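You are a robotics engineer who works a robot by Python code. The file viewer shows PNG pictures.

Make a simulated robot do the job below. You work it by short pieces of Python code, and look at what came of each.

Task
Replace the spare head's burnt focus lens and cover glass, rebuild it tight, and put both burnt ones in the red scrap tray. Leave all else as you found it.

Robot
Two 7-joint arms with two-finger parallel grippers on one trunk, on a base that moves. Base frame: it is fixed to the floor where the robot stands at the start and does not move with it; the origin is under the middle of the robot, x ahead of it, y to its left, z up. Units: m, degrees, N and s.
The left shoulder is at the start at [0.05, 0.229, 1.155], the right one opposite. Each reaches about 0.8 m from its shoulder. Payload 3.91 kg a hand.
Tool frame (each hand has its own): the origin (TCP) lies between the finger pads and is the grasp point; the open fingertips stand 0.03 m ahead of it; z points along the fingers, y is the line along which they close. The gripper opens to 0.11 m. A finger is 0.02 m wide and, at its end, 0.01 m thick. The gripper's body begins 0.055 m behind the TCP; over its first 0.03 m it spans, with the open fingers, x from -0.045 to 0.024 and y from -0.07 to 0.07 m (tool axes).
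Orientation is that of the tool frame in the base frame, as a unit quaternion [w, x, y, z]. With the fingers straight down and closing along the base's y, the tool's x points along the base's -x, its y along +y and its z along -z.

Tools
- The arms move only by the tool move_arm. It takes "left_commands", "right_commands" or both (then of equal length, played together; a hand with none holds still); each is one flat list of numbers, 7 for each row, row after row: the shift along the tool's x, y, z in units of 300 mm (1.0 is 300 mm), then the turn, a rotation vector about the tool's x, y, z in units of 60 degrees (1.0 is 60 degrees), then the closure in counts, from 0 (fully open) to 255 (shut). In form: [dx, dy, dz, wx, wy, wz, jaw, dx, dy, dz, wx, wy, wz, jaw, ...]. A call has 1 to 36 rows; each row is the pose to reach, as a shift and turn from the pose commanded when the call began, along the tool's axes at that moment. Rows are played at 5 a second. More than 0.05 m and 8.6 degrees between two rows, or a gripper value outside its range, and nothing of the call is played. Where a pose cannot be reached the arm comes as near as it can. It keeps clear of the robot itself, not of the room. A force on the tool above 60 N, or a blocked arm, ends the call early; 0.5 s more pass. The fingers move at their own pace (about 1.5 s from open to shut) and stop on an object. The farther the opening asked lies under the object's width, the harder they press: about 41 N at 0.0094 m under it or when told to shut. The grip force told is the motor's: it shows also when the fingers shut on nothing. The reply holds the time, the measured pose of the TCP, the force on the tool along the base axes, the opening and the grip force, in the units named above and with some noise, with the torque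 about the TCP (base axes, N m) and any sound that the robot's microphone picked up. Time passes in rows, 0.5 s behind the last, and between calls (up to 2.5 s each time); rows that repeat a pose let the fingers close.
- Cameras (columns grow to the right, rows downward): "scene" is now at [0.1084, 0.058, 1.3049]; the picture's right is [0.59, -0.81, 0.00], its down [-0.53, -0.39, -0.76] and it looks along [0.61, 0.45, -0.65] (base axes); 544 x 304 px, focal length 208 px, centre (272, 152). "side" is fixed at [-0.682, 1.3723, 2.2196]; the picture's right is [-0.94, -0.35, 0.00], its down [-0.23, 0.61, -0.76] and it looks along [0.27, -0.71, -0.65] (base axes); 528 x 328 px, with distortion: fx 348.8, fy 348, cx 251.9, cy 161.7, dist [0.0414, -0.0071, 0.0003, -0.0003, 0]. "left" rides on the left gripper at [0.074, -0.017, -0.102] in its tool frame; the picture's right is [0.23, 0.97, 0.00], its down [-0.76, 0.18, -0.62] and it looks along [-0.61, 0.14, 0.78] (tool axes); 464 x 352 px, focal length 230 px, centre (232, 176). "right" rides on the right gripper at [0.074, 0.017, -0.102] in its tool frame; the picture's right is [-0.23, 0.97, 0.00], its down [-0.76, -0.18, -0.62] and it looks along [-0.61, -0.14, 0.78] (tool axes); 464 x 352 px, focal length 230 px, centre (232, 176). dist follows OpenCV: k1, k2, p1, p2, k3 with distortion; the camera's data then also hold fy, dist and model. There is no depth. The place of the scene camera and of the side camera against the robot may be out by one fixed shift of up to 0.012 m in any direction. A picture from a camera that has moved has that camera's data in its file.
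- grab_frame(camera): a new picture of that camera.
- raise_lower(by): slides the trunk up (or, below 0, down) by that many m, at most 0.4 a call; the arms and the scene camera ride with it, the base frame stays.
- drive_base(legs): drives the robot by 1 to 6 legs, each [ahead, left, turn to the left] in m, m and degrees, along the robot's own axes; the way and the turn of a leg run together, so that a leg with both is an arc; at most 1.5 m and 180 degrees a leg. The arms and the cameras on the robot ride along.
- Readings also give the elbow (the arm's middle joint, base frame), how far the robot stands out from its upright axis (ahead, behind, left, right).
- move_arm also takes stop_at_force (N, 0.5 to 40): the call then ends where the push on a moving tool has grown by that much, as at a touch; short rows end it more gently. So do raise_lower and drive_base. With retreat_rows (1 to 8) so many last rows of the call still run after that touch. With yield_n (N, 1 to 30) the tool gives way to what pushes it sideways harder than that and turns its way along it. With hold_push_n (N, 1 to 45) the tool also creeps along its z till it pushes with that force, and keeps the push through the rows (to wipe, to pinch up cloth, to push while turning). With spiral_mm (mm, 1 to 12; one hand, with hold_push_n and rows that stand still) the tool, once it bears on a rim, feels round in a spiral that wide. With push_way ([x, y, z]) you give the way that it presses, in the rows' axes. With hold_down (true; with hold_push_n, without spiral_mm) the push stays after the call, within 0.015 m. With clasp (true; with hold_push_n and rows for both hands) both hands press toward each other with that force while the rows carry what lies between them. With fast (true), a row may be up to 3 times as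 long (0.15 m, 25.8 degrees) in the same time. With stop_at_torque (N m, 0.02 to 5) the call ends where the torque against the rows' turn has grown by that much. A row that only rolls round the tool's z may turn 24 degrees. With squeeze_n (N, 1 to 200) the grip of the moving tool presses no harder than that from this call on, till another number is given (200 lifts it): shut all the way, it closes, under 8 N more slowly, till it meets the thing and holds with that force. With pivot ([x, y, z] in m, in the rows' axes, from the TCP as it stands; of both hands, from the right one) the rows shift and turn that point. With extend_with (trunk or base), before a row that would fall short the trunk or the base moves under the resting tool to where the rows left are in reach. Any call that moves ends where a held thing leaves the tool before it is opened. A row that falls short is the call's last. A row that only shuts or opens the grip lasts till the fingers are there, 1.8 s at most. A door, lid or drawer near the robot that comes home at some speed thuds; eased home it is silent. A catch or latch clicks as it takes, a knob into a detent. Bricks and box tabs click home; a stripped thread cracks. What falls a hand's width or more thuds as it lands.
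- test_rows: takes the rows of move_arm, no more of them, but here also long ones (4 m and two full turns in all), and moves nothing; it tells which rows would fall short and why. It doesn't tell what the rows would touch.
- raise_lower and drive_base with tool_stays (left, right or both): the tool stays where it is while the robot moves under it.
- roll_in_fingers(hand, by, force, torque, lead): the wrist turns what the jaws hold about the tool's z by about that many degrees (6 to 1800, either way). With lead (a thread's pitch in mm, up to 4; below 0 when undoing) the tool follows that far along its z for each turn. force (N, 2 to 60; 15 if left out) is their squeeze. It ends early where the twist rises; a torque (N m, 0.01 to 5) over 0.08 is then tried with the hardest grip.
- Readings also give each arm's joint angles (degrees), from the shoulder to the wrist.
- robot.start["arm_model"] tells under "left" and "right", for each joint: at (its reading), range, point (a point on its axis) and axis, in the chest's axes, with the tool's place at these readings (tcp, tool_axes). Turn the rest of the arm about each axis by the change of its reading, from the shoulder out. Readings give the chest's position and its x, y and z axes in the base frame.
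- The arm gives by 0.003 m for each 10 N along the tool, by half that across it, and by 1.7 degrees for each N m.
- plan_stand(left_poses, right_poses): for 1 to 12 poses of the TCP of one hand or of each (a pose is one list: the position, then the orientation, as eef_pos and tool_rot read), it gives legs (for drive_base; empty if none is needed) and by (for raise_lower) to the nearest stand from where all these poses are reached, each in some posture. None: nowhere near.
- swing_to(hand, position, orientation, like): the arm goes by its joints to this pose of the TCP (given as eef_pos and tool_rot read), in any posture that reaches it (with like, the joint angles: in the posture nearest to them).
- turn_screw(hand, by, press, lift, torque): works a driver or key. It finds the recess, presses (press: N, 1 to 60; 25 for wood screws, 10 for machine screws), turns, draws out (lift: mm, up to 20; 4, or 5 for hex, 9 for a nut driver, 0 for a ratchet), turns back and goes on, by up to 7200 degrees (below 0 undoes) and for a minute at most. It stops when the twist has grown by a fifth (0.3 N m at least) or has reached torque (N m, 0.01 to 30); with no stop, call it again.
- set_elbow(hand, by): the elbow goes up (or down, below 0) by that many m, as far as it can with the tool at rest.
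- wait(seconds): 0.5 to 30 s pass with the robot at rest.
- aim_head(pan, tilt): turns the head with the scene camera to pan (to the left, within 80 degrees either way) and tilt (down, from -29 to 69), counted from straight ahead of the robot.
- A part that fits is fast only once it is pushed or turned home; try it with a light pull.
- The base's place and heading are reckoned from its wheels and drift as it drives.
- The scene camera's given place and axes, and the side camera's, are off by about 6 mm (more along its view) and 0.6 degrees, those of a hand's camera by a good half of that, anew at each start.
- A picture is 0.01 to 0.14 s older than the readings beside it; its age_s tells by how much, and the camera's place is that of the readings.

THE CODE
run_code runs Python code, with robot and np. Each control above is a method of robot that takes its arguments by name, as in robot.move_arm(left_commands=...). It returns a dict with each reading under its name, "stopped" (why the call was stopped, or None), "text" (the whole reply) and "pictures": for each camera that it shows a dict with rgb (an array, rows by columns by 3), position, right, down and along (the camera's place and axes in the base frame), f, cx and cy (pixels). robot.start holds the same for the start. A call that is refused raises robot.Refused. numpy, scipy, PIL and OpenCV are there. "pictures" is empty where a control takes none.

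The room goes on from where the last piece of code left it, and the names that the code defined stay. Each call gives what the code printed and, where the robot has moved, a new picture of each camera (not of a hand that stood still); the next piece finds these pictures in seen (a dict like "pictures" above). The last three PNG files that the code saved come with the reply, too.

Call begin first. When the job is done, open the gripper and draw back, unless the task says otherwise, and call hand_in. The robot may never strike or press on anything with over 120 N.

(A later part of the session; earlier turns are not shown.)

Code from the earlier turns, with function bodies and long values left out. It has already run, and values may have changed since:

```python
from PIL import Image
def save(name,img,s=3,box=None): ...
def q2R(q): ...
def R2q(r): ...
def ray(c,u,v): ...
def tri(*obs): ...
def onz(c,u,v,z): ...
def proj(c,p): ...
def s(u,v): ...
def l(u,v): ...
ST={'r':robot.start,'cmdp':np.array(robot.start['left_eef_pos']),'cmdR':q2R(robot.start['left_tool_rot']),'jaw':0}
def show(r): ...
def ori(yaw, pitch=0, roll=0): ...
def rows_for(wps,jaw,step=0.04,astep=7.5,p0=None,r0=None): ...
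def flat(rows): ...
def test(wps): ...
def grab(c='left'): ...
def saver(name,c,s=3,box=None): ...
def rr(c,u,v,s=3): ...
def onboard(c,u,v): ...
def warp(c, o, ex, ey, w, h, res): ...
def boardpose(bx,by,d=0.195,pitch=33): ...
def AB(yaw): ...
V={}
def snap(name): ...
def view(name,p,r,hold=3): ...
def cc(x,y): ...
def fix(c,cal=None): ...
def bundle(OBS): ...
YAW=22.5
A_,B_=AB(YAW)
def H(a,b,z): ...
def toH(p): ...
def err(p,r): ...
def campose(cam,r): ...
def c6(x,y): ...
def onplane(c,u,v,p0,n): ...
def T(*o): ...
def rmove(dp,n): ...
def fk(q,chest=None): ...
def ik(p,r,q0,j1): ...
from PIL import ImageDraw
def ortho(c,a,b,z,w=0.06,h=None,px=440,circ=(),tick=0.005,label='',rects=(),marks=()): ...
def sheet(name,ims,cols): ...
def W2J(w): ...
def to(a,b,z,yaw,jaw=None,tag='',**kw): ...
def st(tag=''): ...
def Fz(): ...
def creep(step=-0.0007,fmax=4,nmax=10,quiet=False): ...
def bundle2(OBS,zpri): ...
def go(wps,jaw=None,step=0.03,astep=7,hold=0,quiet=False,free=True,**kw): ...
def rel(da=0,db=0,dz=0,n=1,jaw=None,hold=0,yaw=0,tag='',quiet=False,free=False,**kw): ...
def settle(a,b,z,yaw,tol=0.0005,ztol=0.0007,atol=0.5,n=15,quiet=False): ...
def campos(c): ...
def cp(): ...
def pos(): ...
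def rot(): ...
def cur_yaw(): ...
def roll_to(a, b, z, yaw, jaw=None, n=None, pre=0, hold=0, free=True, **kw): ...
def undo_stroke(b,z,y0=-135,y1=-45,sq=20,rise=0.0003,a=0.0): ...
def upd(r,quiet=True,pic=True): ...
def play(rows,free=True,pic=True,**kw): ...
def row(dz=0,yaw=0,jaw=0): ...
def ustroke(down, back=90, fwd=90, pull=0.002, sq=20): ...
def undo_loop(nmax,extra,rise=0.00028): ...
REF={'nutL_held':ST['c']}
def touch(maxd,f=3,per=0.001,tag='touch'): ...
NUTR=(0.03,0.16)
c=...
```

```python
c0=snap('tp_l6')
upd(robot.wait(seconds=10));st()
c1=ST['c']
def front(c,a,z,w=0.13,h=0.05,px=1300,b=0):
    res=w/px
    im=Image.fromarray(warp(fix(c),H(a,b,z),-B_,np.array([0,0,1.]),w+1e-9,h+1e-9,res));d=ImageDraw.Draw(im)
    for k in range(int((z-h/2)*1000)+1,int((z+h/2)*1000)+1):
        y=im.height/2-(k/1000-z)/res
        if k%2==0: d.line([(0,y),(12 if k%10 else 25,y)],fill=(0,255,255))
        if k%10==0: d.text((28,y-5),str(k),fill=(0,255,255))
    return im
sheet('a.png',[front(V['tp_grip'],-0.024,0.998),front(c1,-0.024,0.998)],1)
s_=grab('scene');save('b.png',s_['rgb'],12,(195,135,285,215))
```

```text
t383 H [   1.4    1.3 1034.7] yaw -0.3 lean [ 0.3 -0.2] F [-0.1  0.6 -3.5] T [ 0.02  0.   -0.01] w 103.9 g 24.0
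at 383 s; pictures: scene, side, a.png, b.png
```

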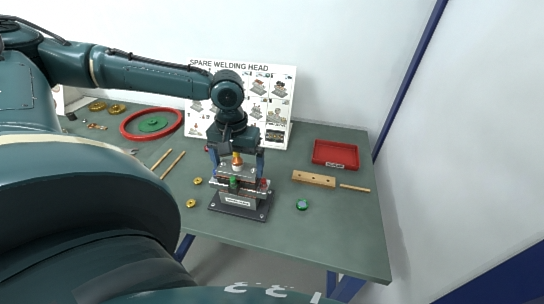

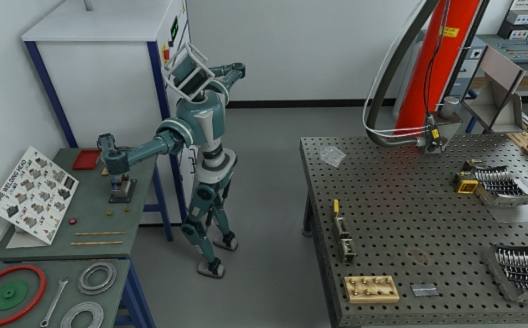

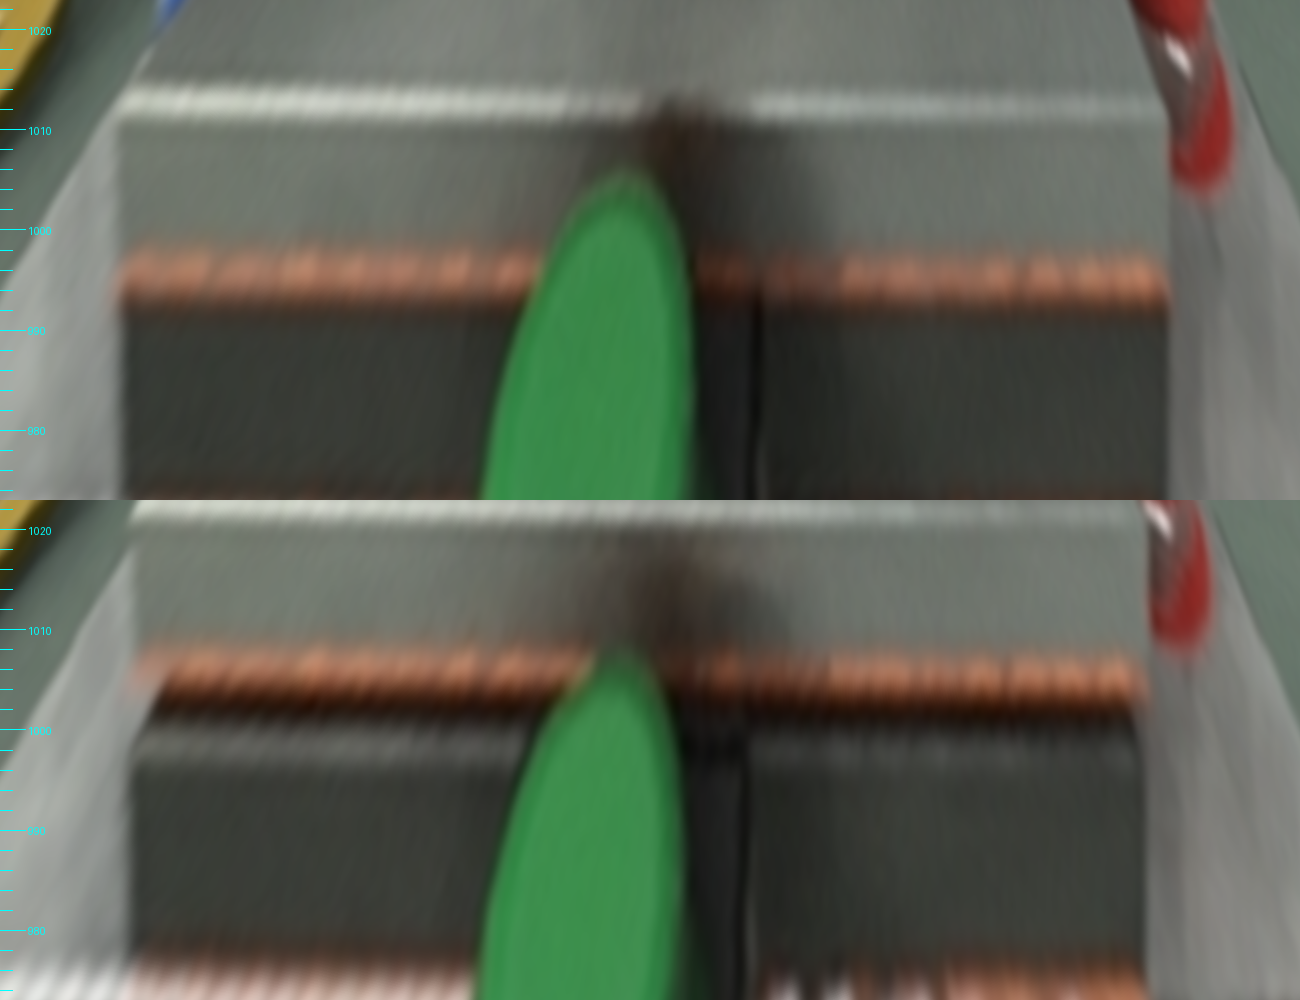

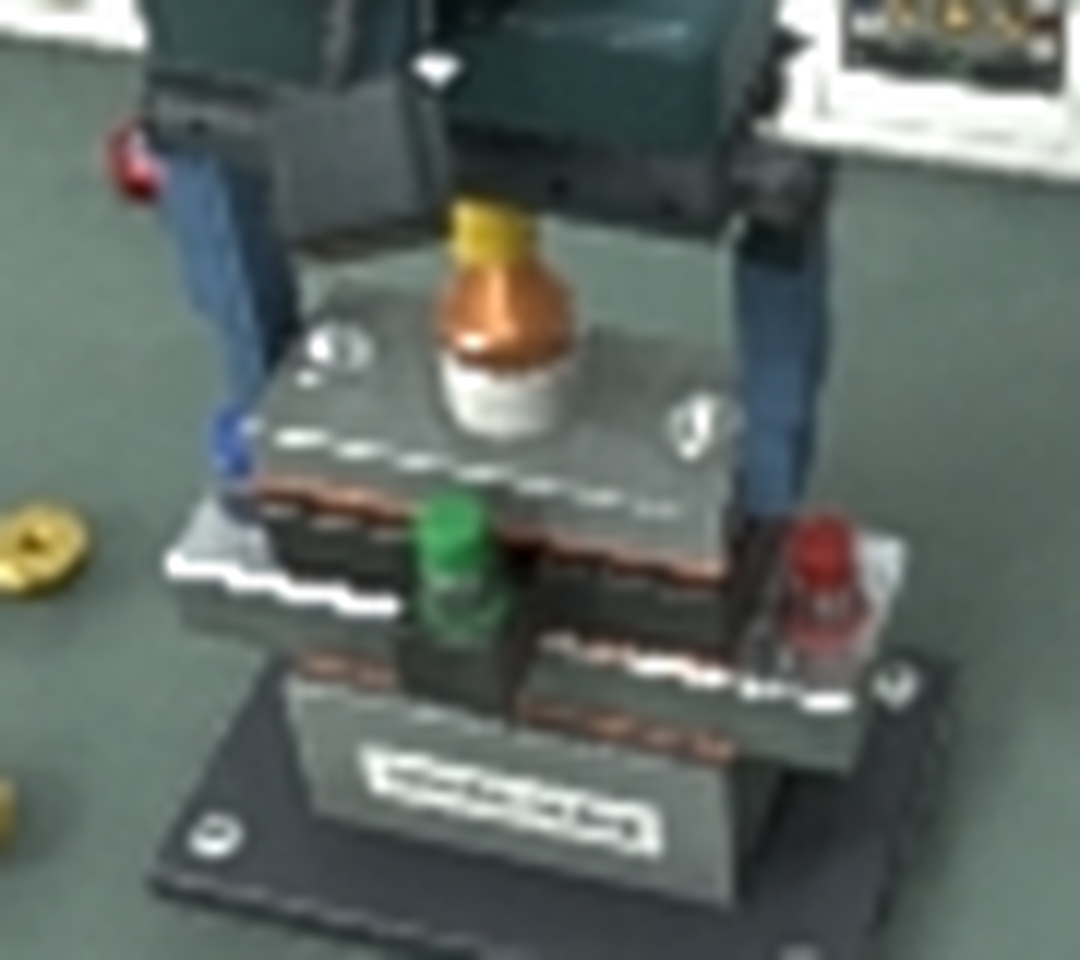

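```python
for i in range(9):
    rel(dz=0.004,n=3,hold=2,stop_at_force=6);snap('tp_up%d'%i)
    if ST['r']['stopped']: break
saver('a.png',ST['c'],4,(60,0,404,240))
s_=grab('scene');save('b.png',s_['rgb'],12,(195,125,285,205))
```

```text
t384 H [   0.7   -0.4 1038.1] yaw -0.3 lean [ 0.3 -0.2] F [ 0.4  1.3 -2.9] T [ 0.01 -0.02 -0.02] w 103.9 g 24.5  
 t386 H [   1.4    0.2 1040.6] yaw -0.3 lean [ 0.4 -0.2] F [ 1.6  0.6 -3.6] T [-0.02 -0.04 -0.07] w 103.9 g 24.5  
 t387 H [   0.3    0.7 1045.1] yaw -0.2 lean [ 0.4 -0.3] F [ 2.9 -1.3 -4.2] T [-0.05 -0.04 -0.04] w 103.9 g 24.2  
 t388 H [  -0.1    0.3 1050. ] yaw -0.3 lean [ 0.4 -0.3] F [ 2.  -2.3 -3.7] T [-0.05 -0.08 -0.06] w 103.9 g 24.7  
 t389 H [  -0.4   -0.1 1052.5] yaw -0.3 lean [ 0.4 -0.2] F [ 3.5 -2.1 -3.1] T [-0.02 -0.06 -0.05] w 103.9 g 24.8  
 t390 H [   0.4    1.4 1056.2] yaw -0.3 lean [ 0.3 -0.1] F [ 2.4  0.8 -3.4] T [-0.02 -0.1  -0.1 ] w 103.9 g 24.0  
 t392 H [   1.2    0.6 1061.3] yaw -0.1 lean [ 0.3 -0.2] F [-0.2  0.8 -3.4] T [-0.01 -0.02  0.  ] w 103.9 g 24.2  
 t393 H [   0.5    1.  1066.7] yaw -0.2 lean [ 0.2 -0.1] F [ 0.6  0.1 -2.5] T [ 0.01 -0.03  0.  ] w 103.9 g 24.8  
 t394 H [  -0.5    0.1 1070.5] yaw -0.1 lean [ 0.3 -0.2] F [ 0.5 -0.4 -3.6] T [ 0.03 -0.    0.  ] w 103.9 g 24.3
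at 394 s; pictures: scene, left, side, a.png, b.png
```

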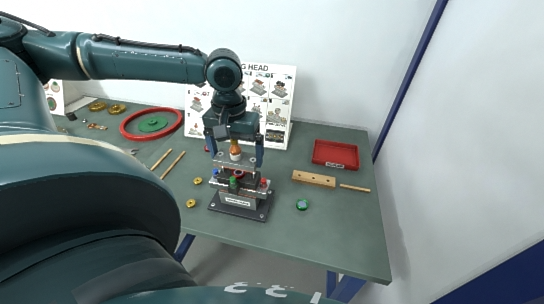

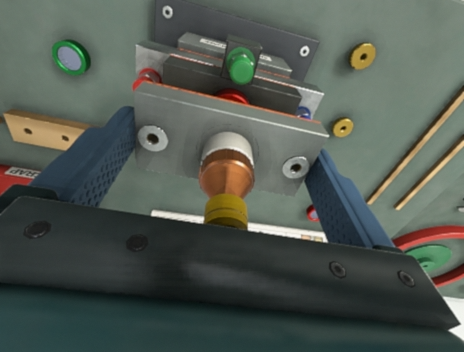

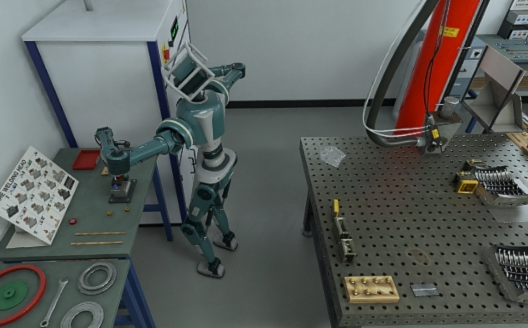

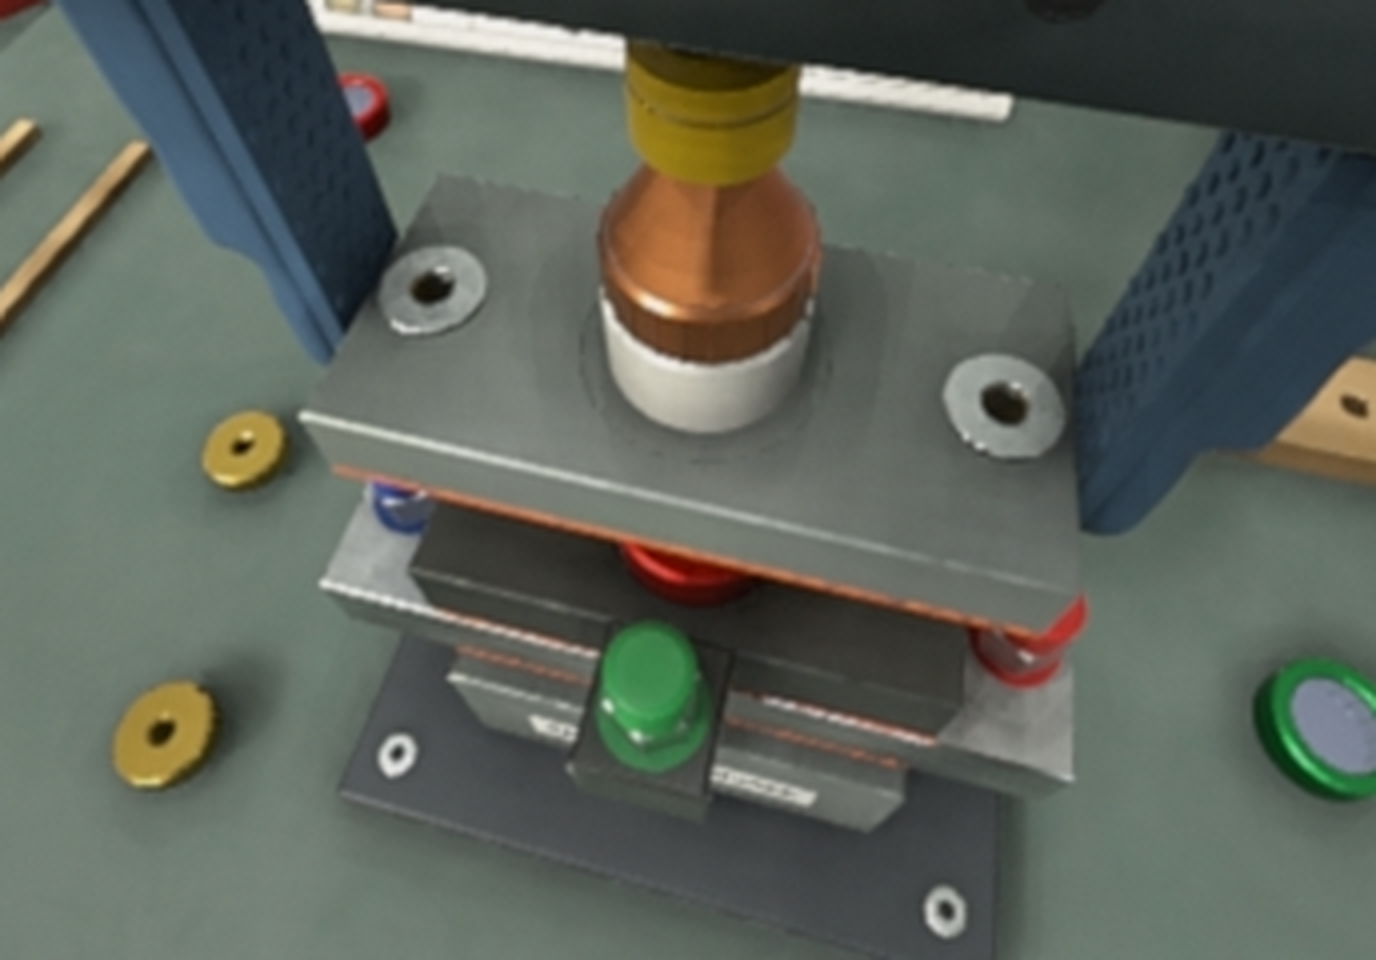

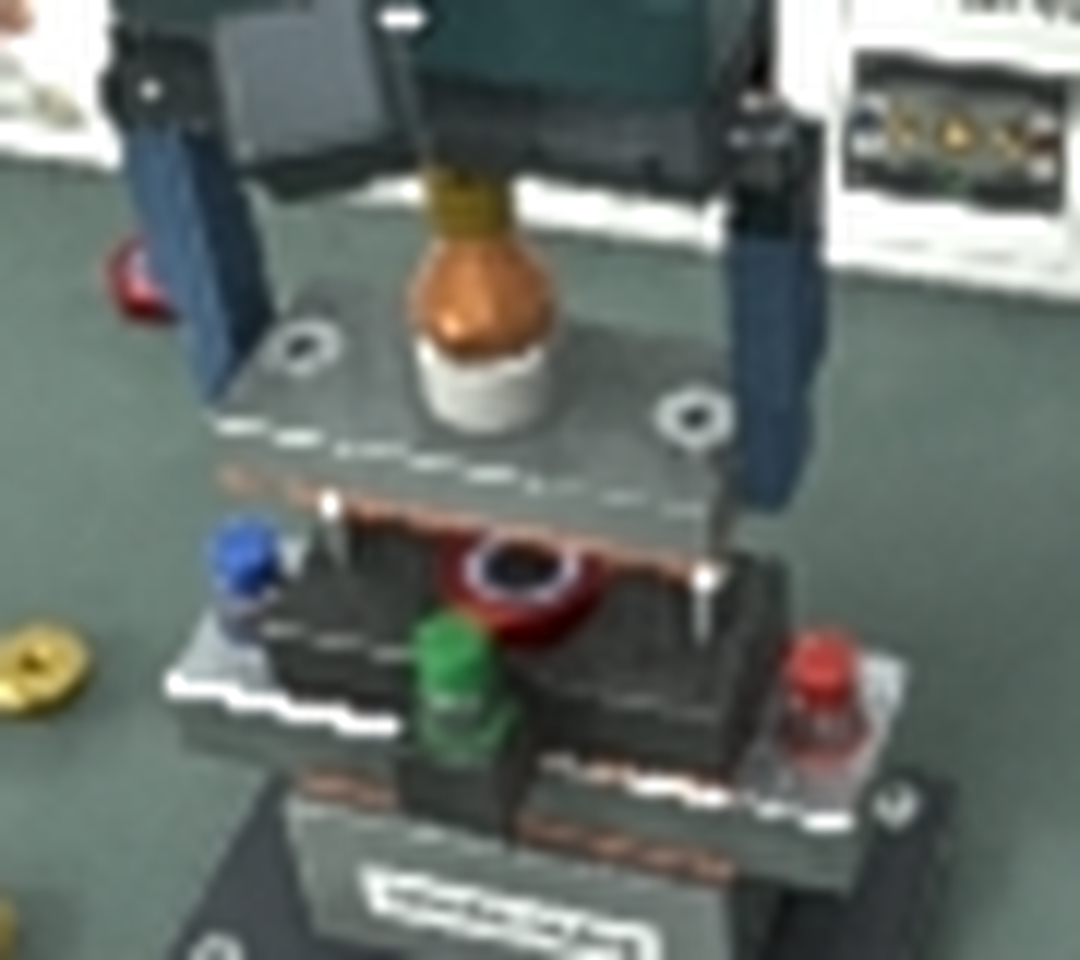

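```python
TPK=(0.095,0.3105)
go([(H(0,0,1.08),ori(YAW))],step=0.005)
go([(H(0.0,0.01,1.08),ori(YAW)),(H(0.04,0.17,1.08),ori(YAW)),(H(0.08,0.27,0.98),ori(YAW)),(H(*TPK,0.95),ori(YAW))],step=0.012,hold=1)
to(*TPK,0.935,0,step=0.005,hold=1)
saver('a.png',ST['c'],3)
```

```text
t395 H [   0.6    0.1 1080.1] yaw -0.1 lean [ 0.2 -0.1] F [ 0.1  0.5 -3.9] T [-0.    0.02 -0.01] w 103.9 g 24.7  
 t402 H [ 92.9 309.5 949.9] yaw -0.2 lean [ 0.3 -0.2] F [ 0.9  0.4 -3.5] T [-0.01  0.01 -0.01] w 103.9 g 24.5  
 t403 H [ 93.  310.5 935.5] yaw 0.2 lean [ 0.1 -0.1] F [ 0.   0.9 -2.6] T [-0.02  0.01 -0.01] w 103.9 g 24.6
at 403 s; pictures: scene, left, side, a.png
```

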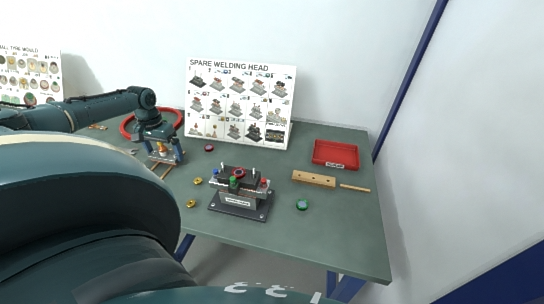

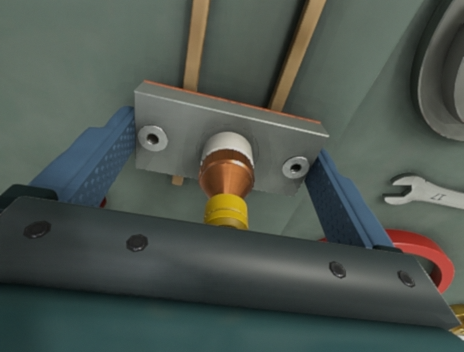

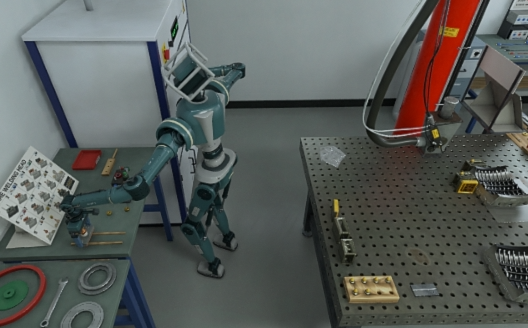

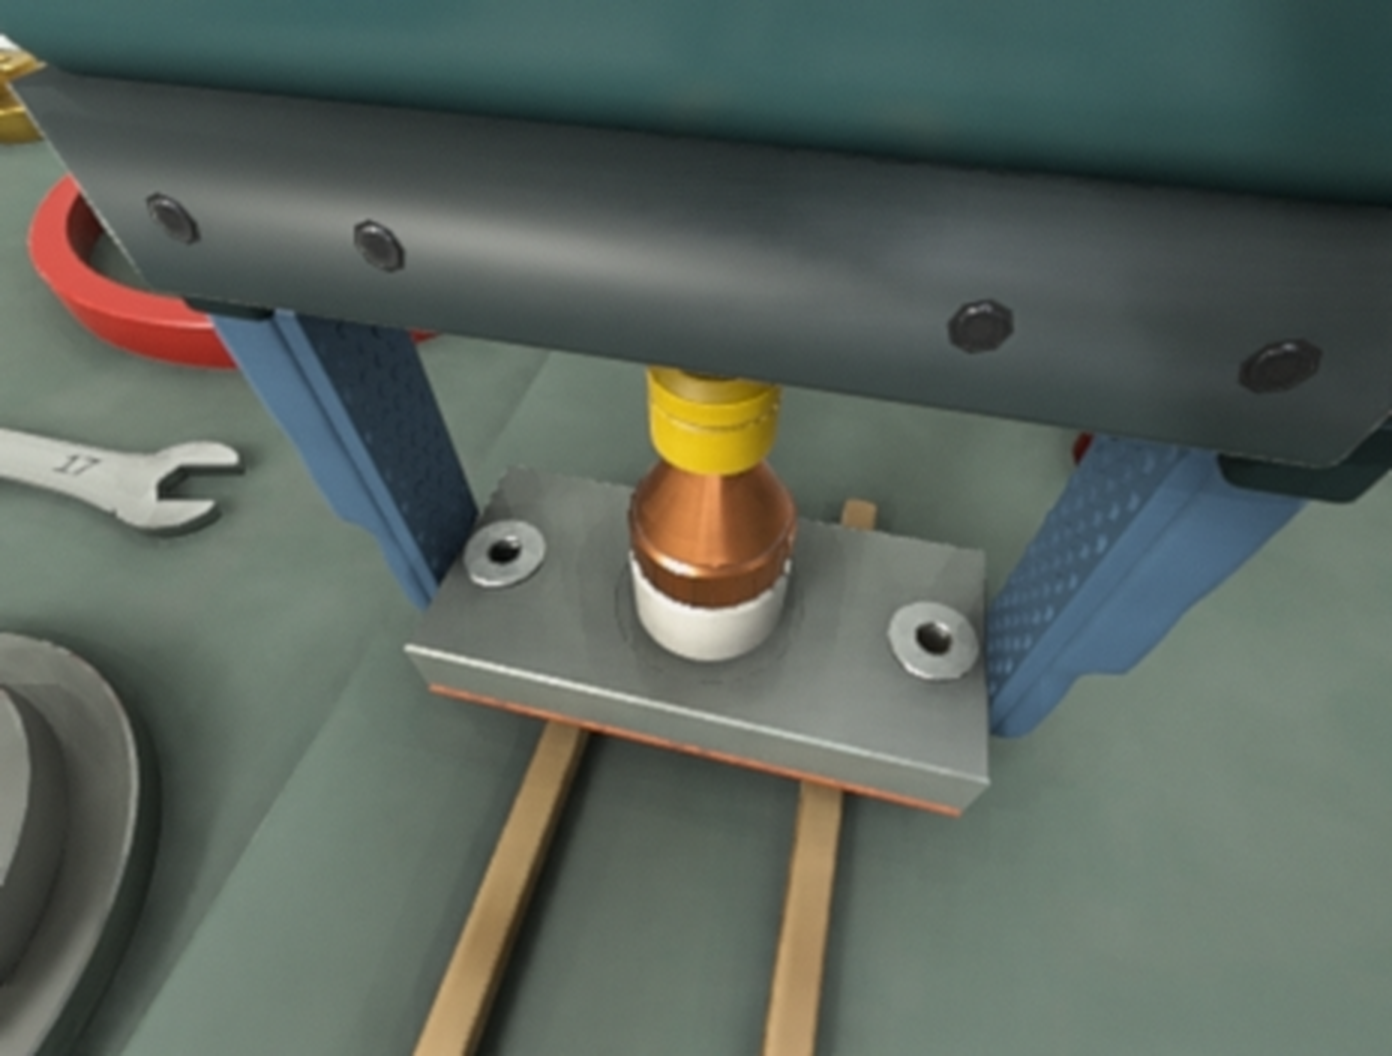

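```python
snap('tp_held')
print(touch(0.018,f=2.5,per=0.0008))
for i in range(5):
    if Fz()>-0.8: break
    rel(dz=-0.0005,hold=3)
snap('tp_down');TPdown=toH(pos())
rel(jaw=0,hold=2);snap('tp_rel')
rel(dz=0.02,n=8,stop_at_force=3,free=True)
to(*TPK,1.0,0,step=0.01);c=snap('tp_parked');saver('a.png',c,4,(60,0,404,240))
to(*TPK,1.03,0)
```

```text
touch t407 H [ 94.9 311.7 922.3] yaw 0.0 lean [ 0.2 -0.1] F [ 0.2 -0.7 -1.8] T [ 0.05 -0.06 -0.02] w 103.9 g 24.5 stopped in row 18 (left hand): FORCE 
True
 t408 H [ 94.9 311.2 921. ] yaw 0.1 lean [ 0.1 -0.1] F [ 0.6  1.5 -0.2] T [ 0.01 -0.02  0.02] w 103.9 g 24.5  
 t409 H [ 94.  311.5 920.7] yaw 0.2 lean [ 0.1 -0.2] F [ 0.9  0.3 -0.4] T [0.02 0.   0.02] w 110.1 g 0.0  
 t411 H [ 94.4 310.8 941.7] yaw 0.2 lean [ 0.2 -0.1] F [-0.2  0.1 -0.2] T [ 0.    0.01 -0.04] w 110.1 g 0.0  
 t413 H [  94.1  309.7 1000.2] yaw 0.2 lean [-0.2 -0.3] F [ 0.2 -1.3 -1.1] T [-0.05 -0.04  0.01] w 110.1 g 0.0  
 t413 H [  96.2  309.3 1031.4] yaw 0.1 lean [-0.3  0.2] F [-0.3 -0.3 -0.6] T [ 0.03 -0.01  0.  ] w 110.1 g 0.0
at 413 s; pictures: scene, left, side, a.png
```

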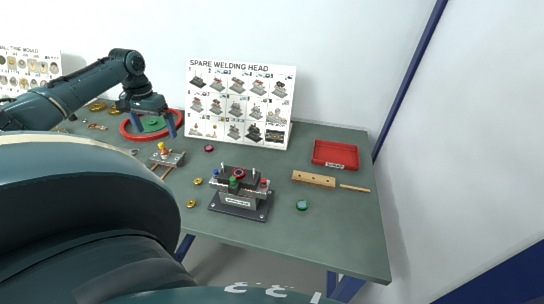

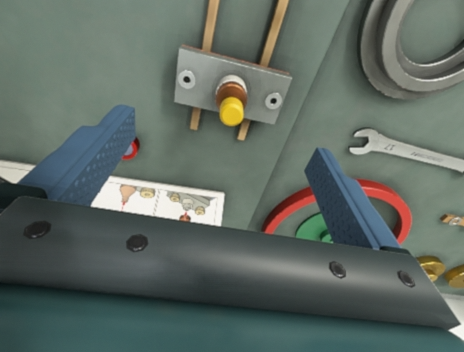

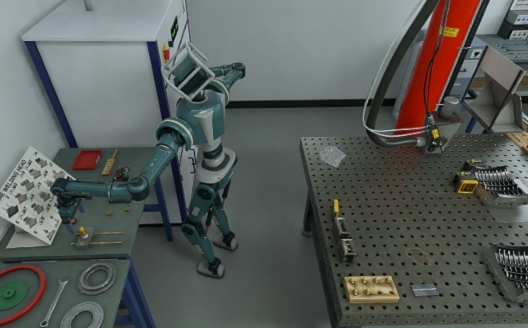

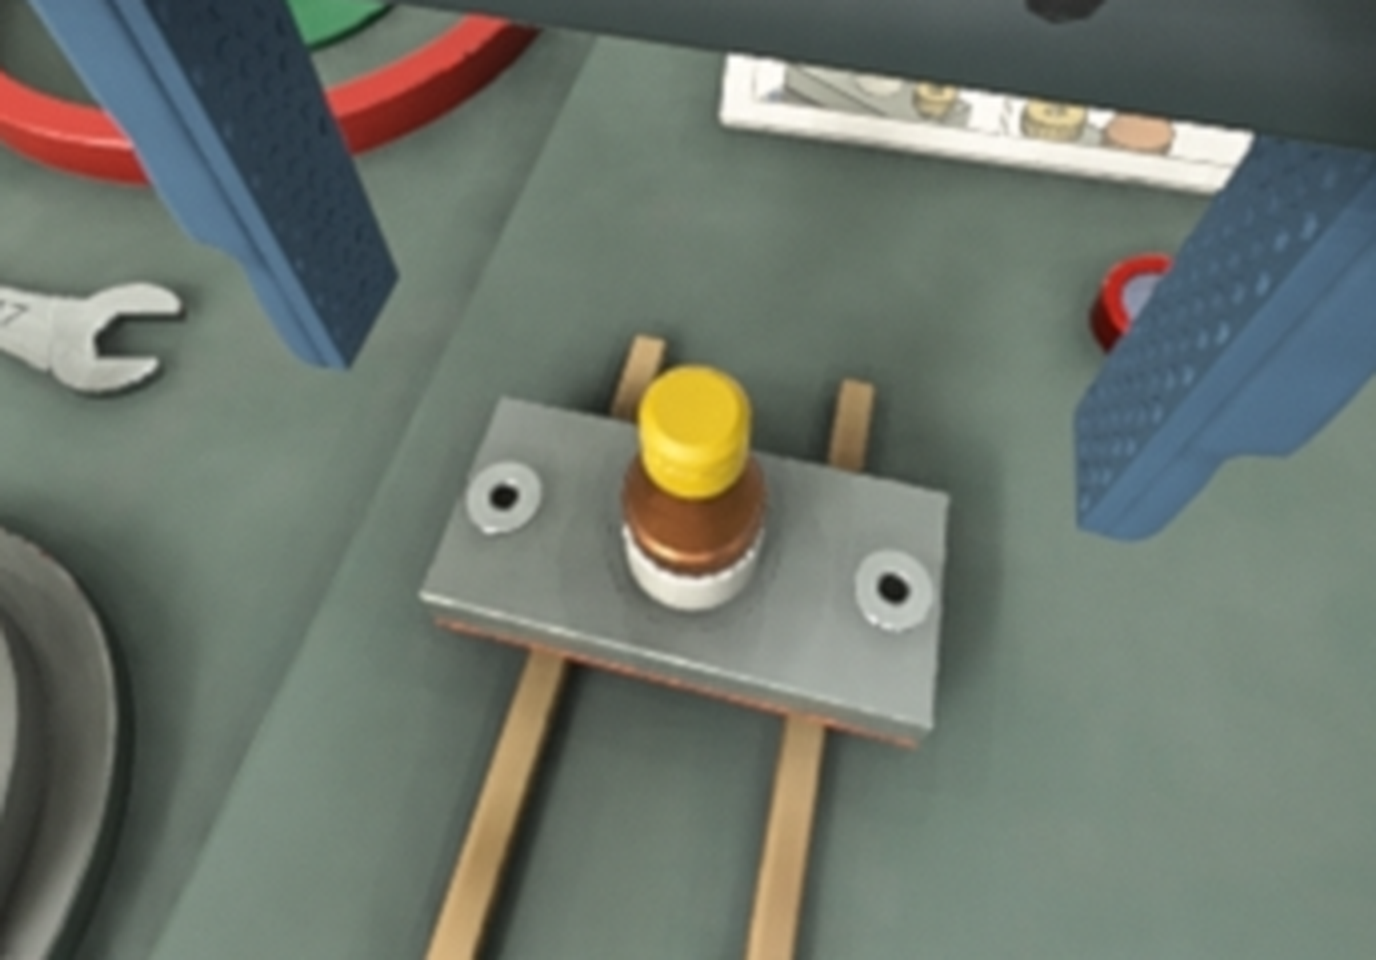

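```python
go([(H(0.05,0.25,1.09),ori(YAW)),(H(0,0,1.09),ori(YAW))])
to(0,0,1.07,0,hold=1);c=snap('or1');saver('a.png',c,6,(120,20,344,180))
to(0,0.0,1.08,-60)
p,r=campose(H(-0.10,0.15,1.085),ori(YAW-55,30));print(toH(p))
go([(p,r)],hold=1);c=snap('or2');saver('b.png',c,6,(120,20,344,200))
```

```text
t416 H [   1.2    1.  1089.4] yaw -0.2 lean [-0.2  0.1] F [-0.5  0.2  0.6] T [-0.02  0.02 -0.02] w 110.1 g 0.0  
 t417 H [  -0.7    1.  1068.7] yaw -0.2 lean [-0.2  0.1] F [-0.1  0.1  0. ] T [0.   0.   0.02] w 110.1 g 0.1  
 t419 H [  -0.    -0.7 1080.8] yaw -60.0 lean [-0.1  0. ] F [-1.  -0.1 -0.2] T [-0.04 -0.02 -0.03] w 110.1 g 0.1  
[-0.01985448  0.06570197  1.03397522]
 t421 H [ -20.5   65.4 1033.8] yaw -54.9 lean [ 16.4 -23.4] F [ 0.2 -0.1 -0.1] T [ 0.    0.   -0.01] w 110.1 g 0.0
at 421 s; pictures: scene, left, side, a.png, b.png
```

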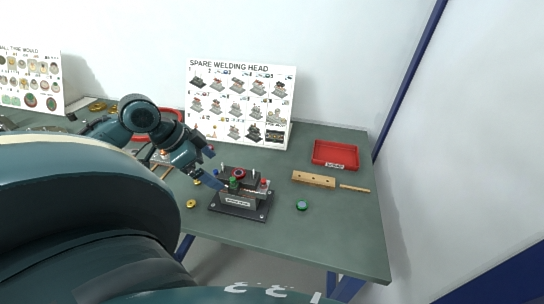

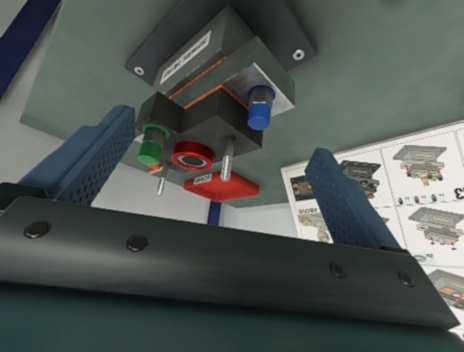

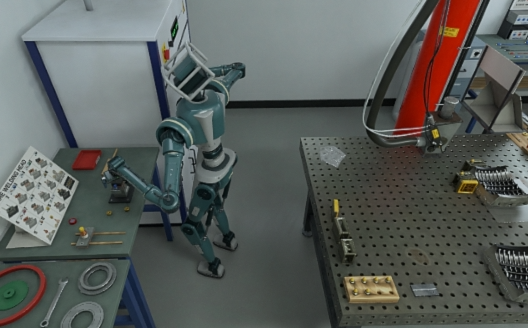

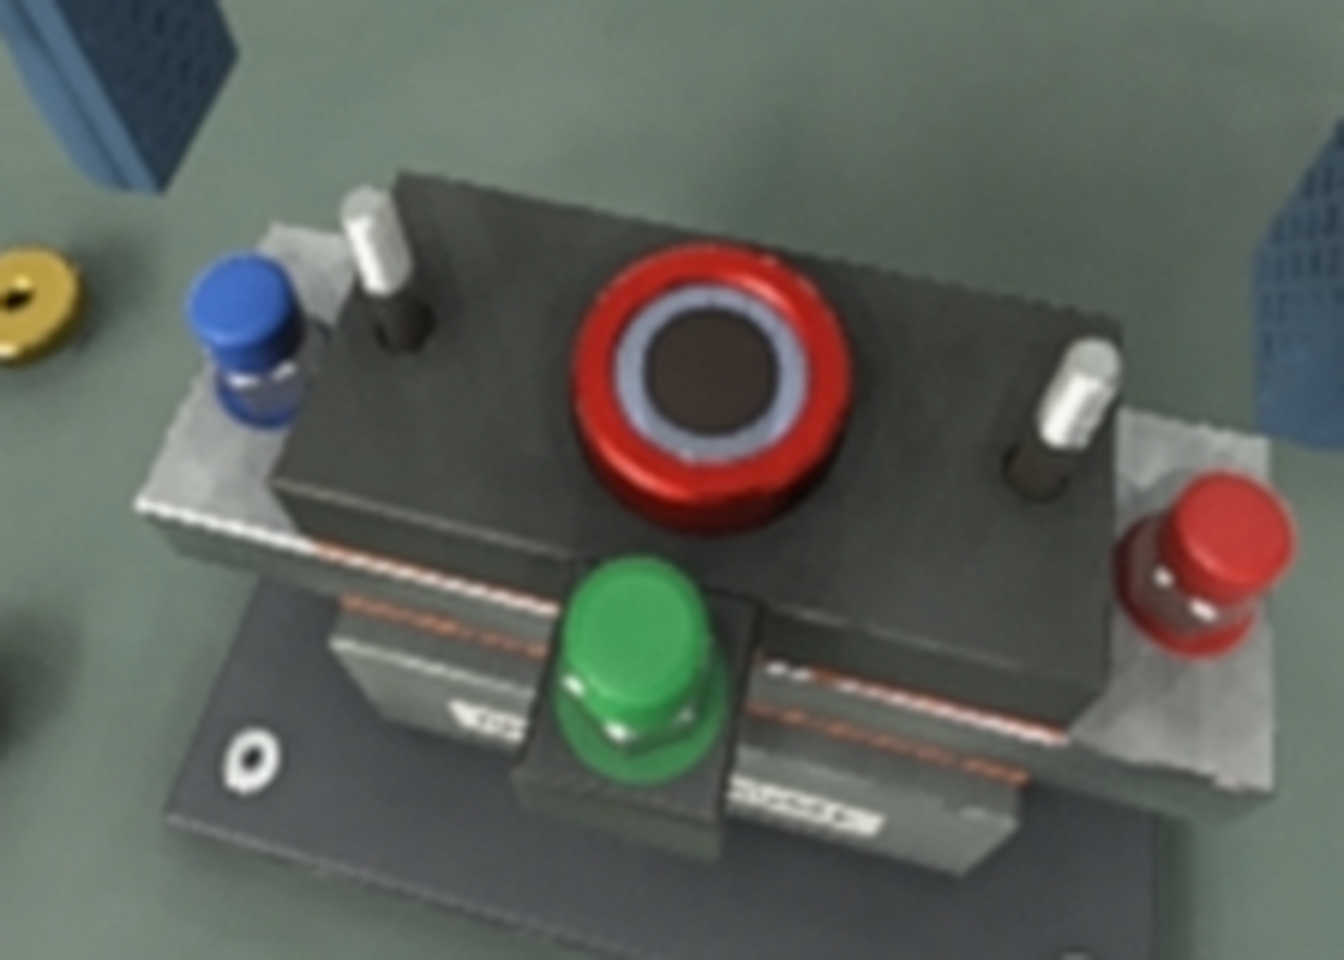

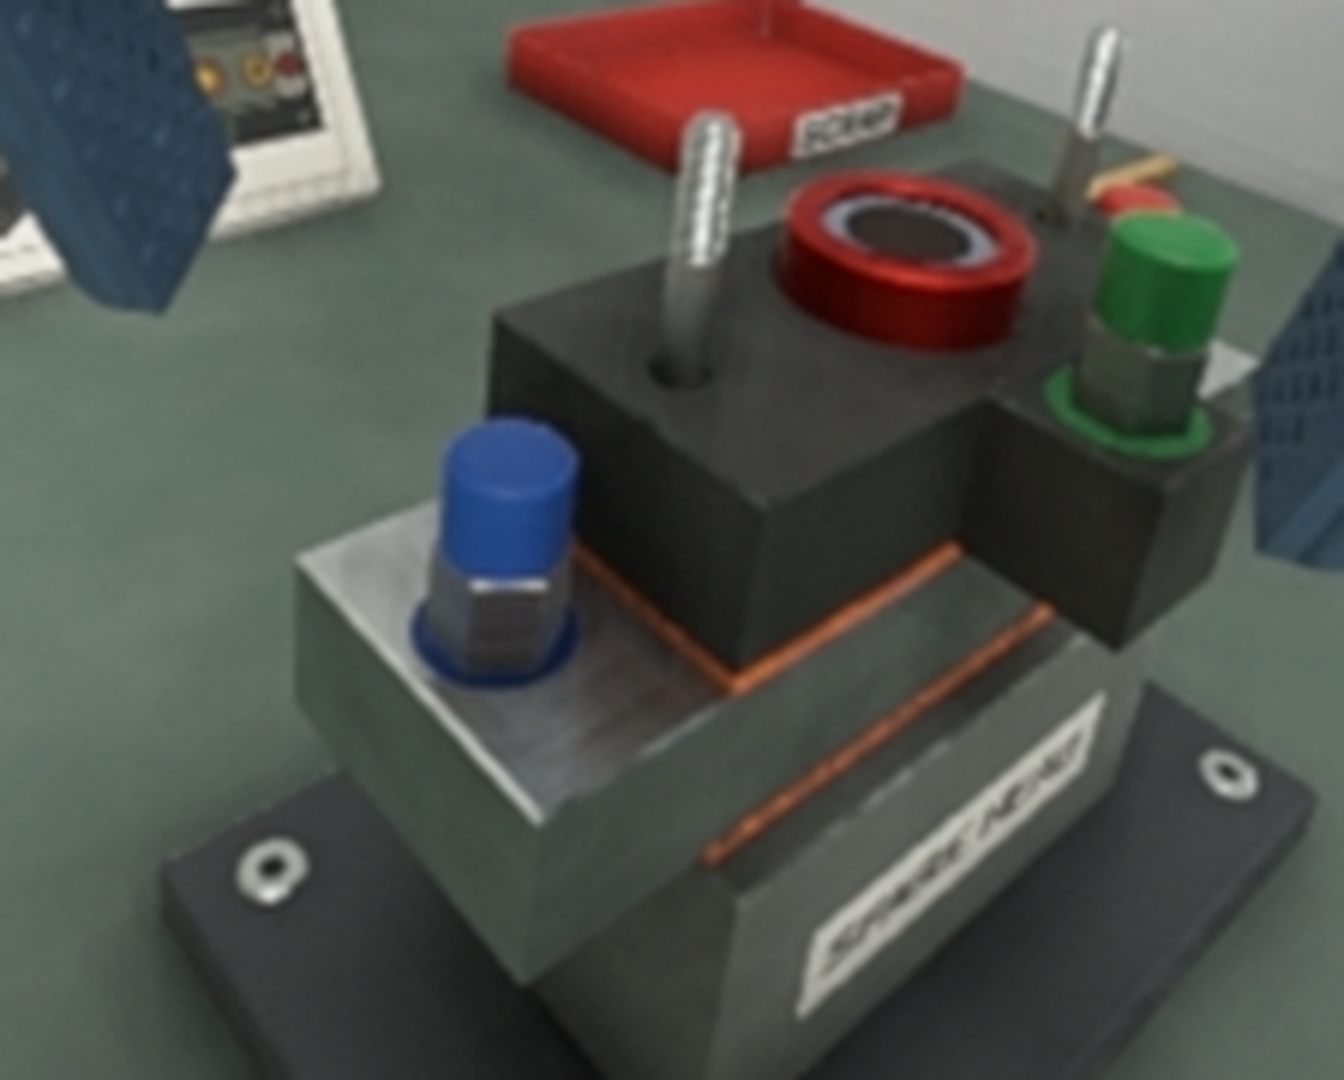

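```python
go([(pos()+[0,0,0.05],rot()),(H(0,0.02,1.10),ori(YAW-45))])
def ob(k,x,y,u1,v1,s): return (fix(V[k]),u1-x/s,v1-y/s)
print('burn',T(ob('or1',712,371,344,180,6),ob('or2',909,231,344,200,6)))
print('blkFL',T(ob('or1',272,485,344,180,6),ob('or2',763,505,344,200,6)))
print('blkBL',T(ob('or1',402,171,344,180,6),ob('or2',497,315,344,200,6)))
print('lugFL',T(ob('or1',513,772,344,180,6),ob('or2',1163,487,344,200,6)))
print('stud',T(ob('or1',367,207,344,180,6),ob('or2',714,122,344,200,6)),T(ob('or1',1093,360,344,180,6),ob('or2',1108,33,344,200,6)))
sheet('a.png',[ortho(V['or1'],0,0,1.003,0.06,px=600,circ=(0.0175,)),ortho(V['or1'],-0.012,0,0.993,0.12,px=600,rects=[(-0.024,0.024,-0.052,0.052),(-0.048,-0.024,-0.012,0.012)])],2)
to(0.08,-0.15,1.08,-20,hold=1);c=snap('tray1');saver('b.png',c,3)
to(0.12,-0.20,1.04,-20,hold=1);c=snap('tray2');saver('c.png',c,3)
```

```text
t423 H [   1.1   20.  1098.9] yaw -44.8 lean [-0.1  0.4] F [ 0.2 -0.1 -0.1] T [-0.03 -0.02 -0.01] w 110.1 g 0.0  
burn (array([   0.4,   -0.6, 1003. ]), [0.0007, 0.0007])
blkFL (array([-22.8,  50.9, 993.7]), [0.0011, 0.0011])
blkBL (array([ 24.5,  51.1, 993.5]), [0.0006, 0.0006])
lugFL (array([-47. ,  11.3, 994.7]), [0.0008, 0.0008])
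stud (array([   0.8,   41.2, 1026.7]), [0.0009, 0.0009]) (array([   0.4,  -42.4, 1026.5]), [0.0004, 0.0004])
 t425 H [  80.5 -149.9 1079.4] yaw -20.0 lean [-0.2 -0.1] F [ 1.2 -0.4  0.7] T [-0.02  0.03  0.  ] w 110.1 g 0.0  
 t426 H [ 110.1 -184.6 1050.4] yaw -20.1 lean [-0.1 -0.1] F [-0.1 -0.3 -0.8] T [ 0.   -0.02 -0.01] w 110.1 g 0.1  ['left hand out of reach, approached as far as the arm can: row 3 (row 3: joint 1, 2 at its end (1 is at the shoulder); short by 0.022 m and 0.0 degrees)']
at 426 s; pictures: scene, left, side, a.png, b.png, c.png
```

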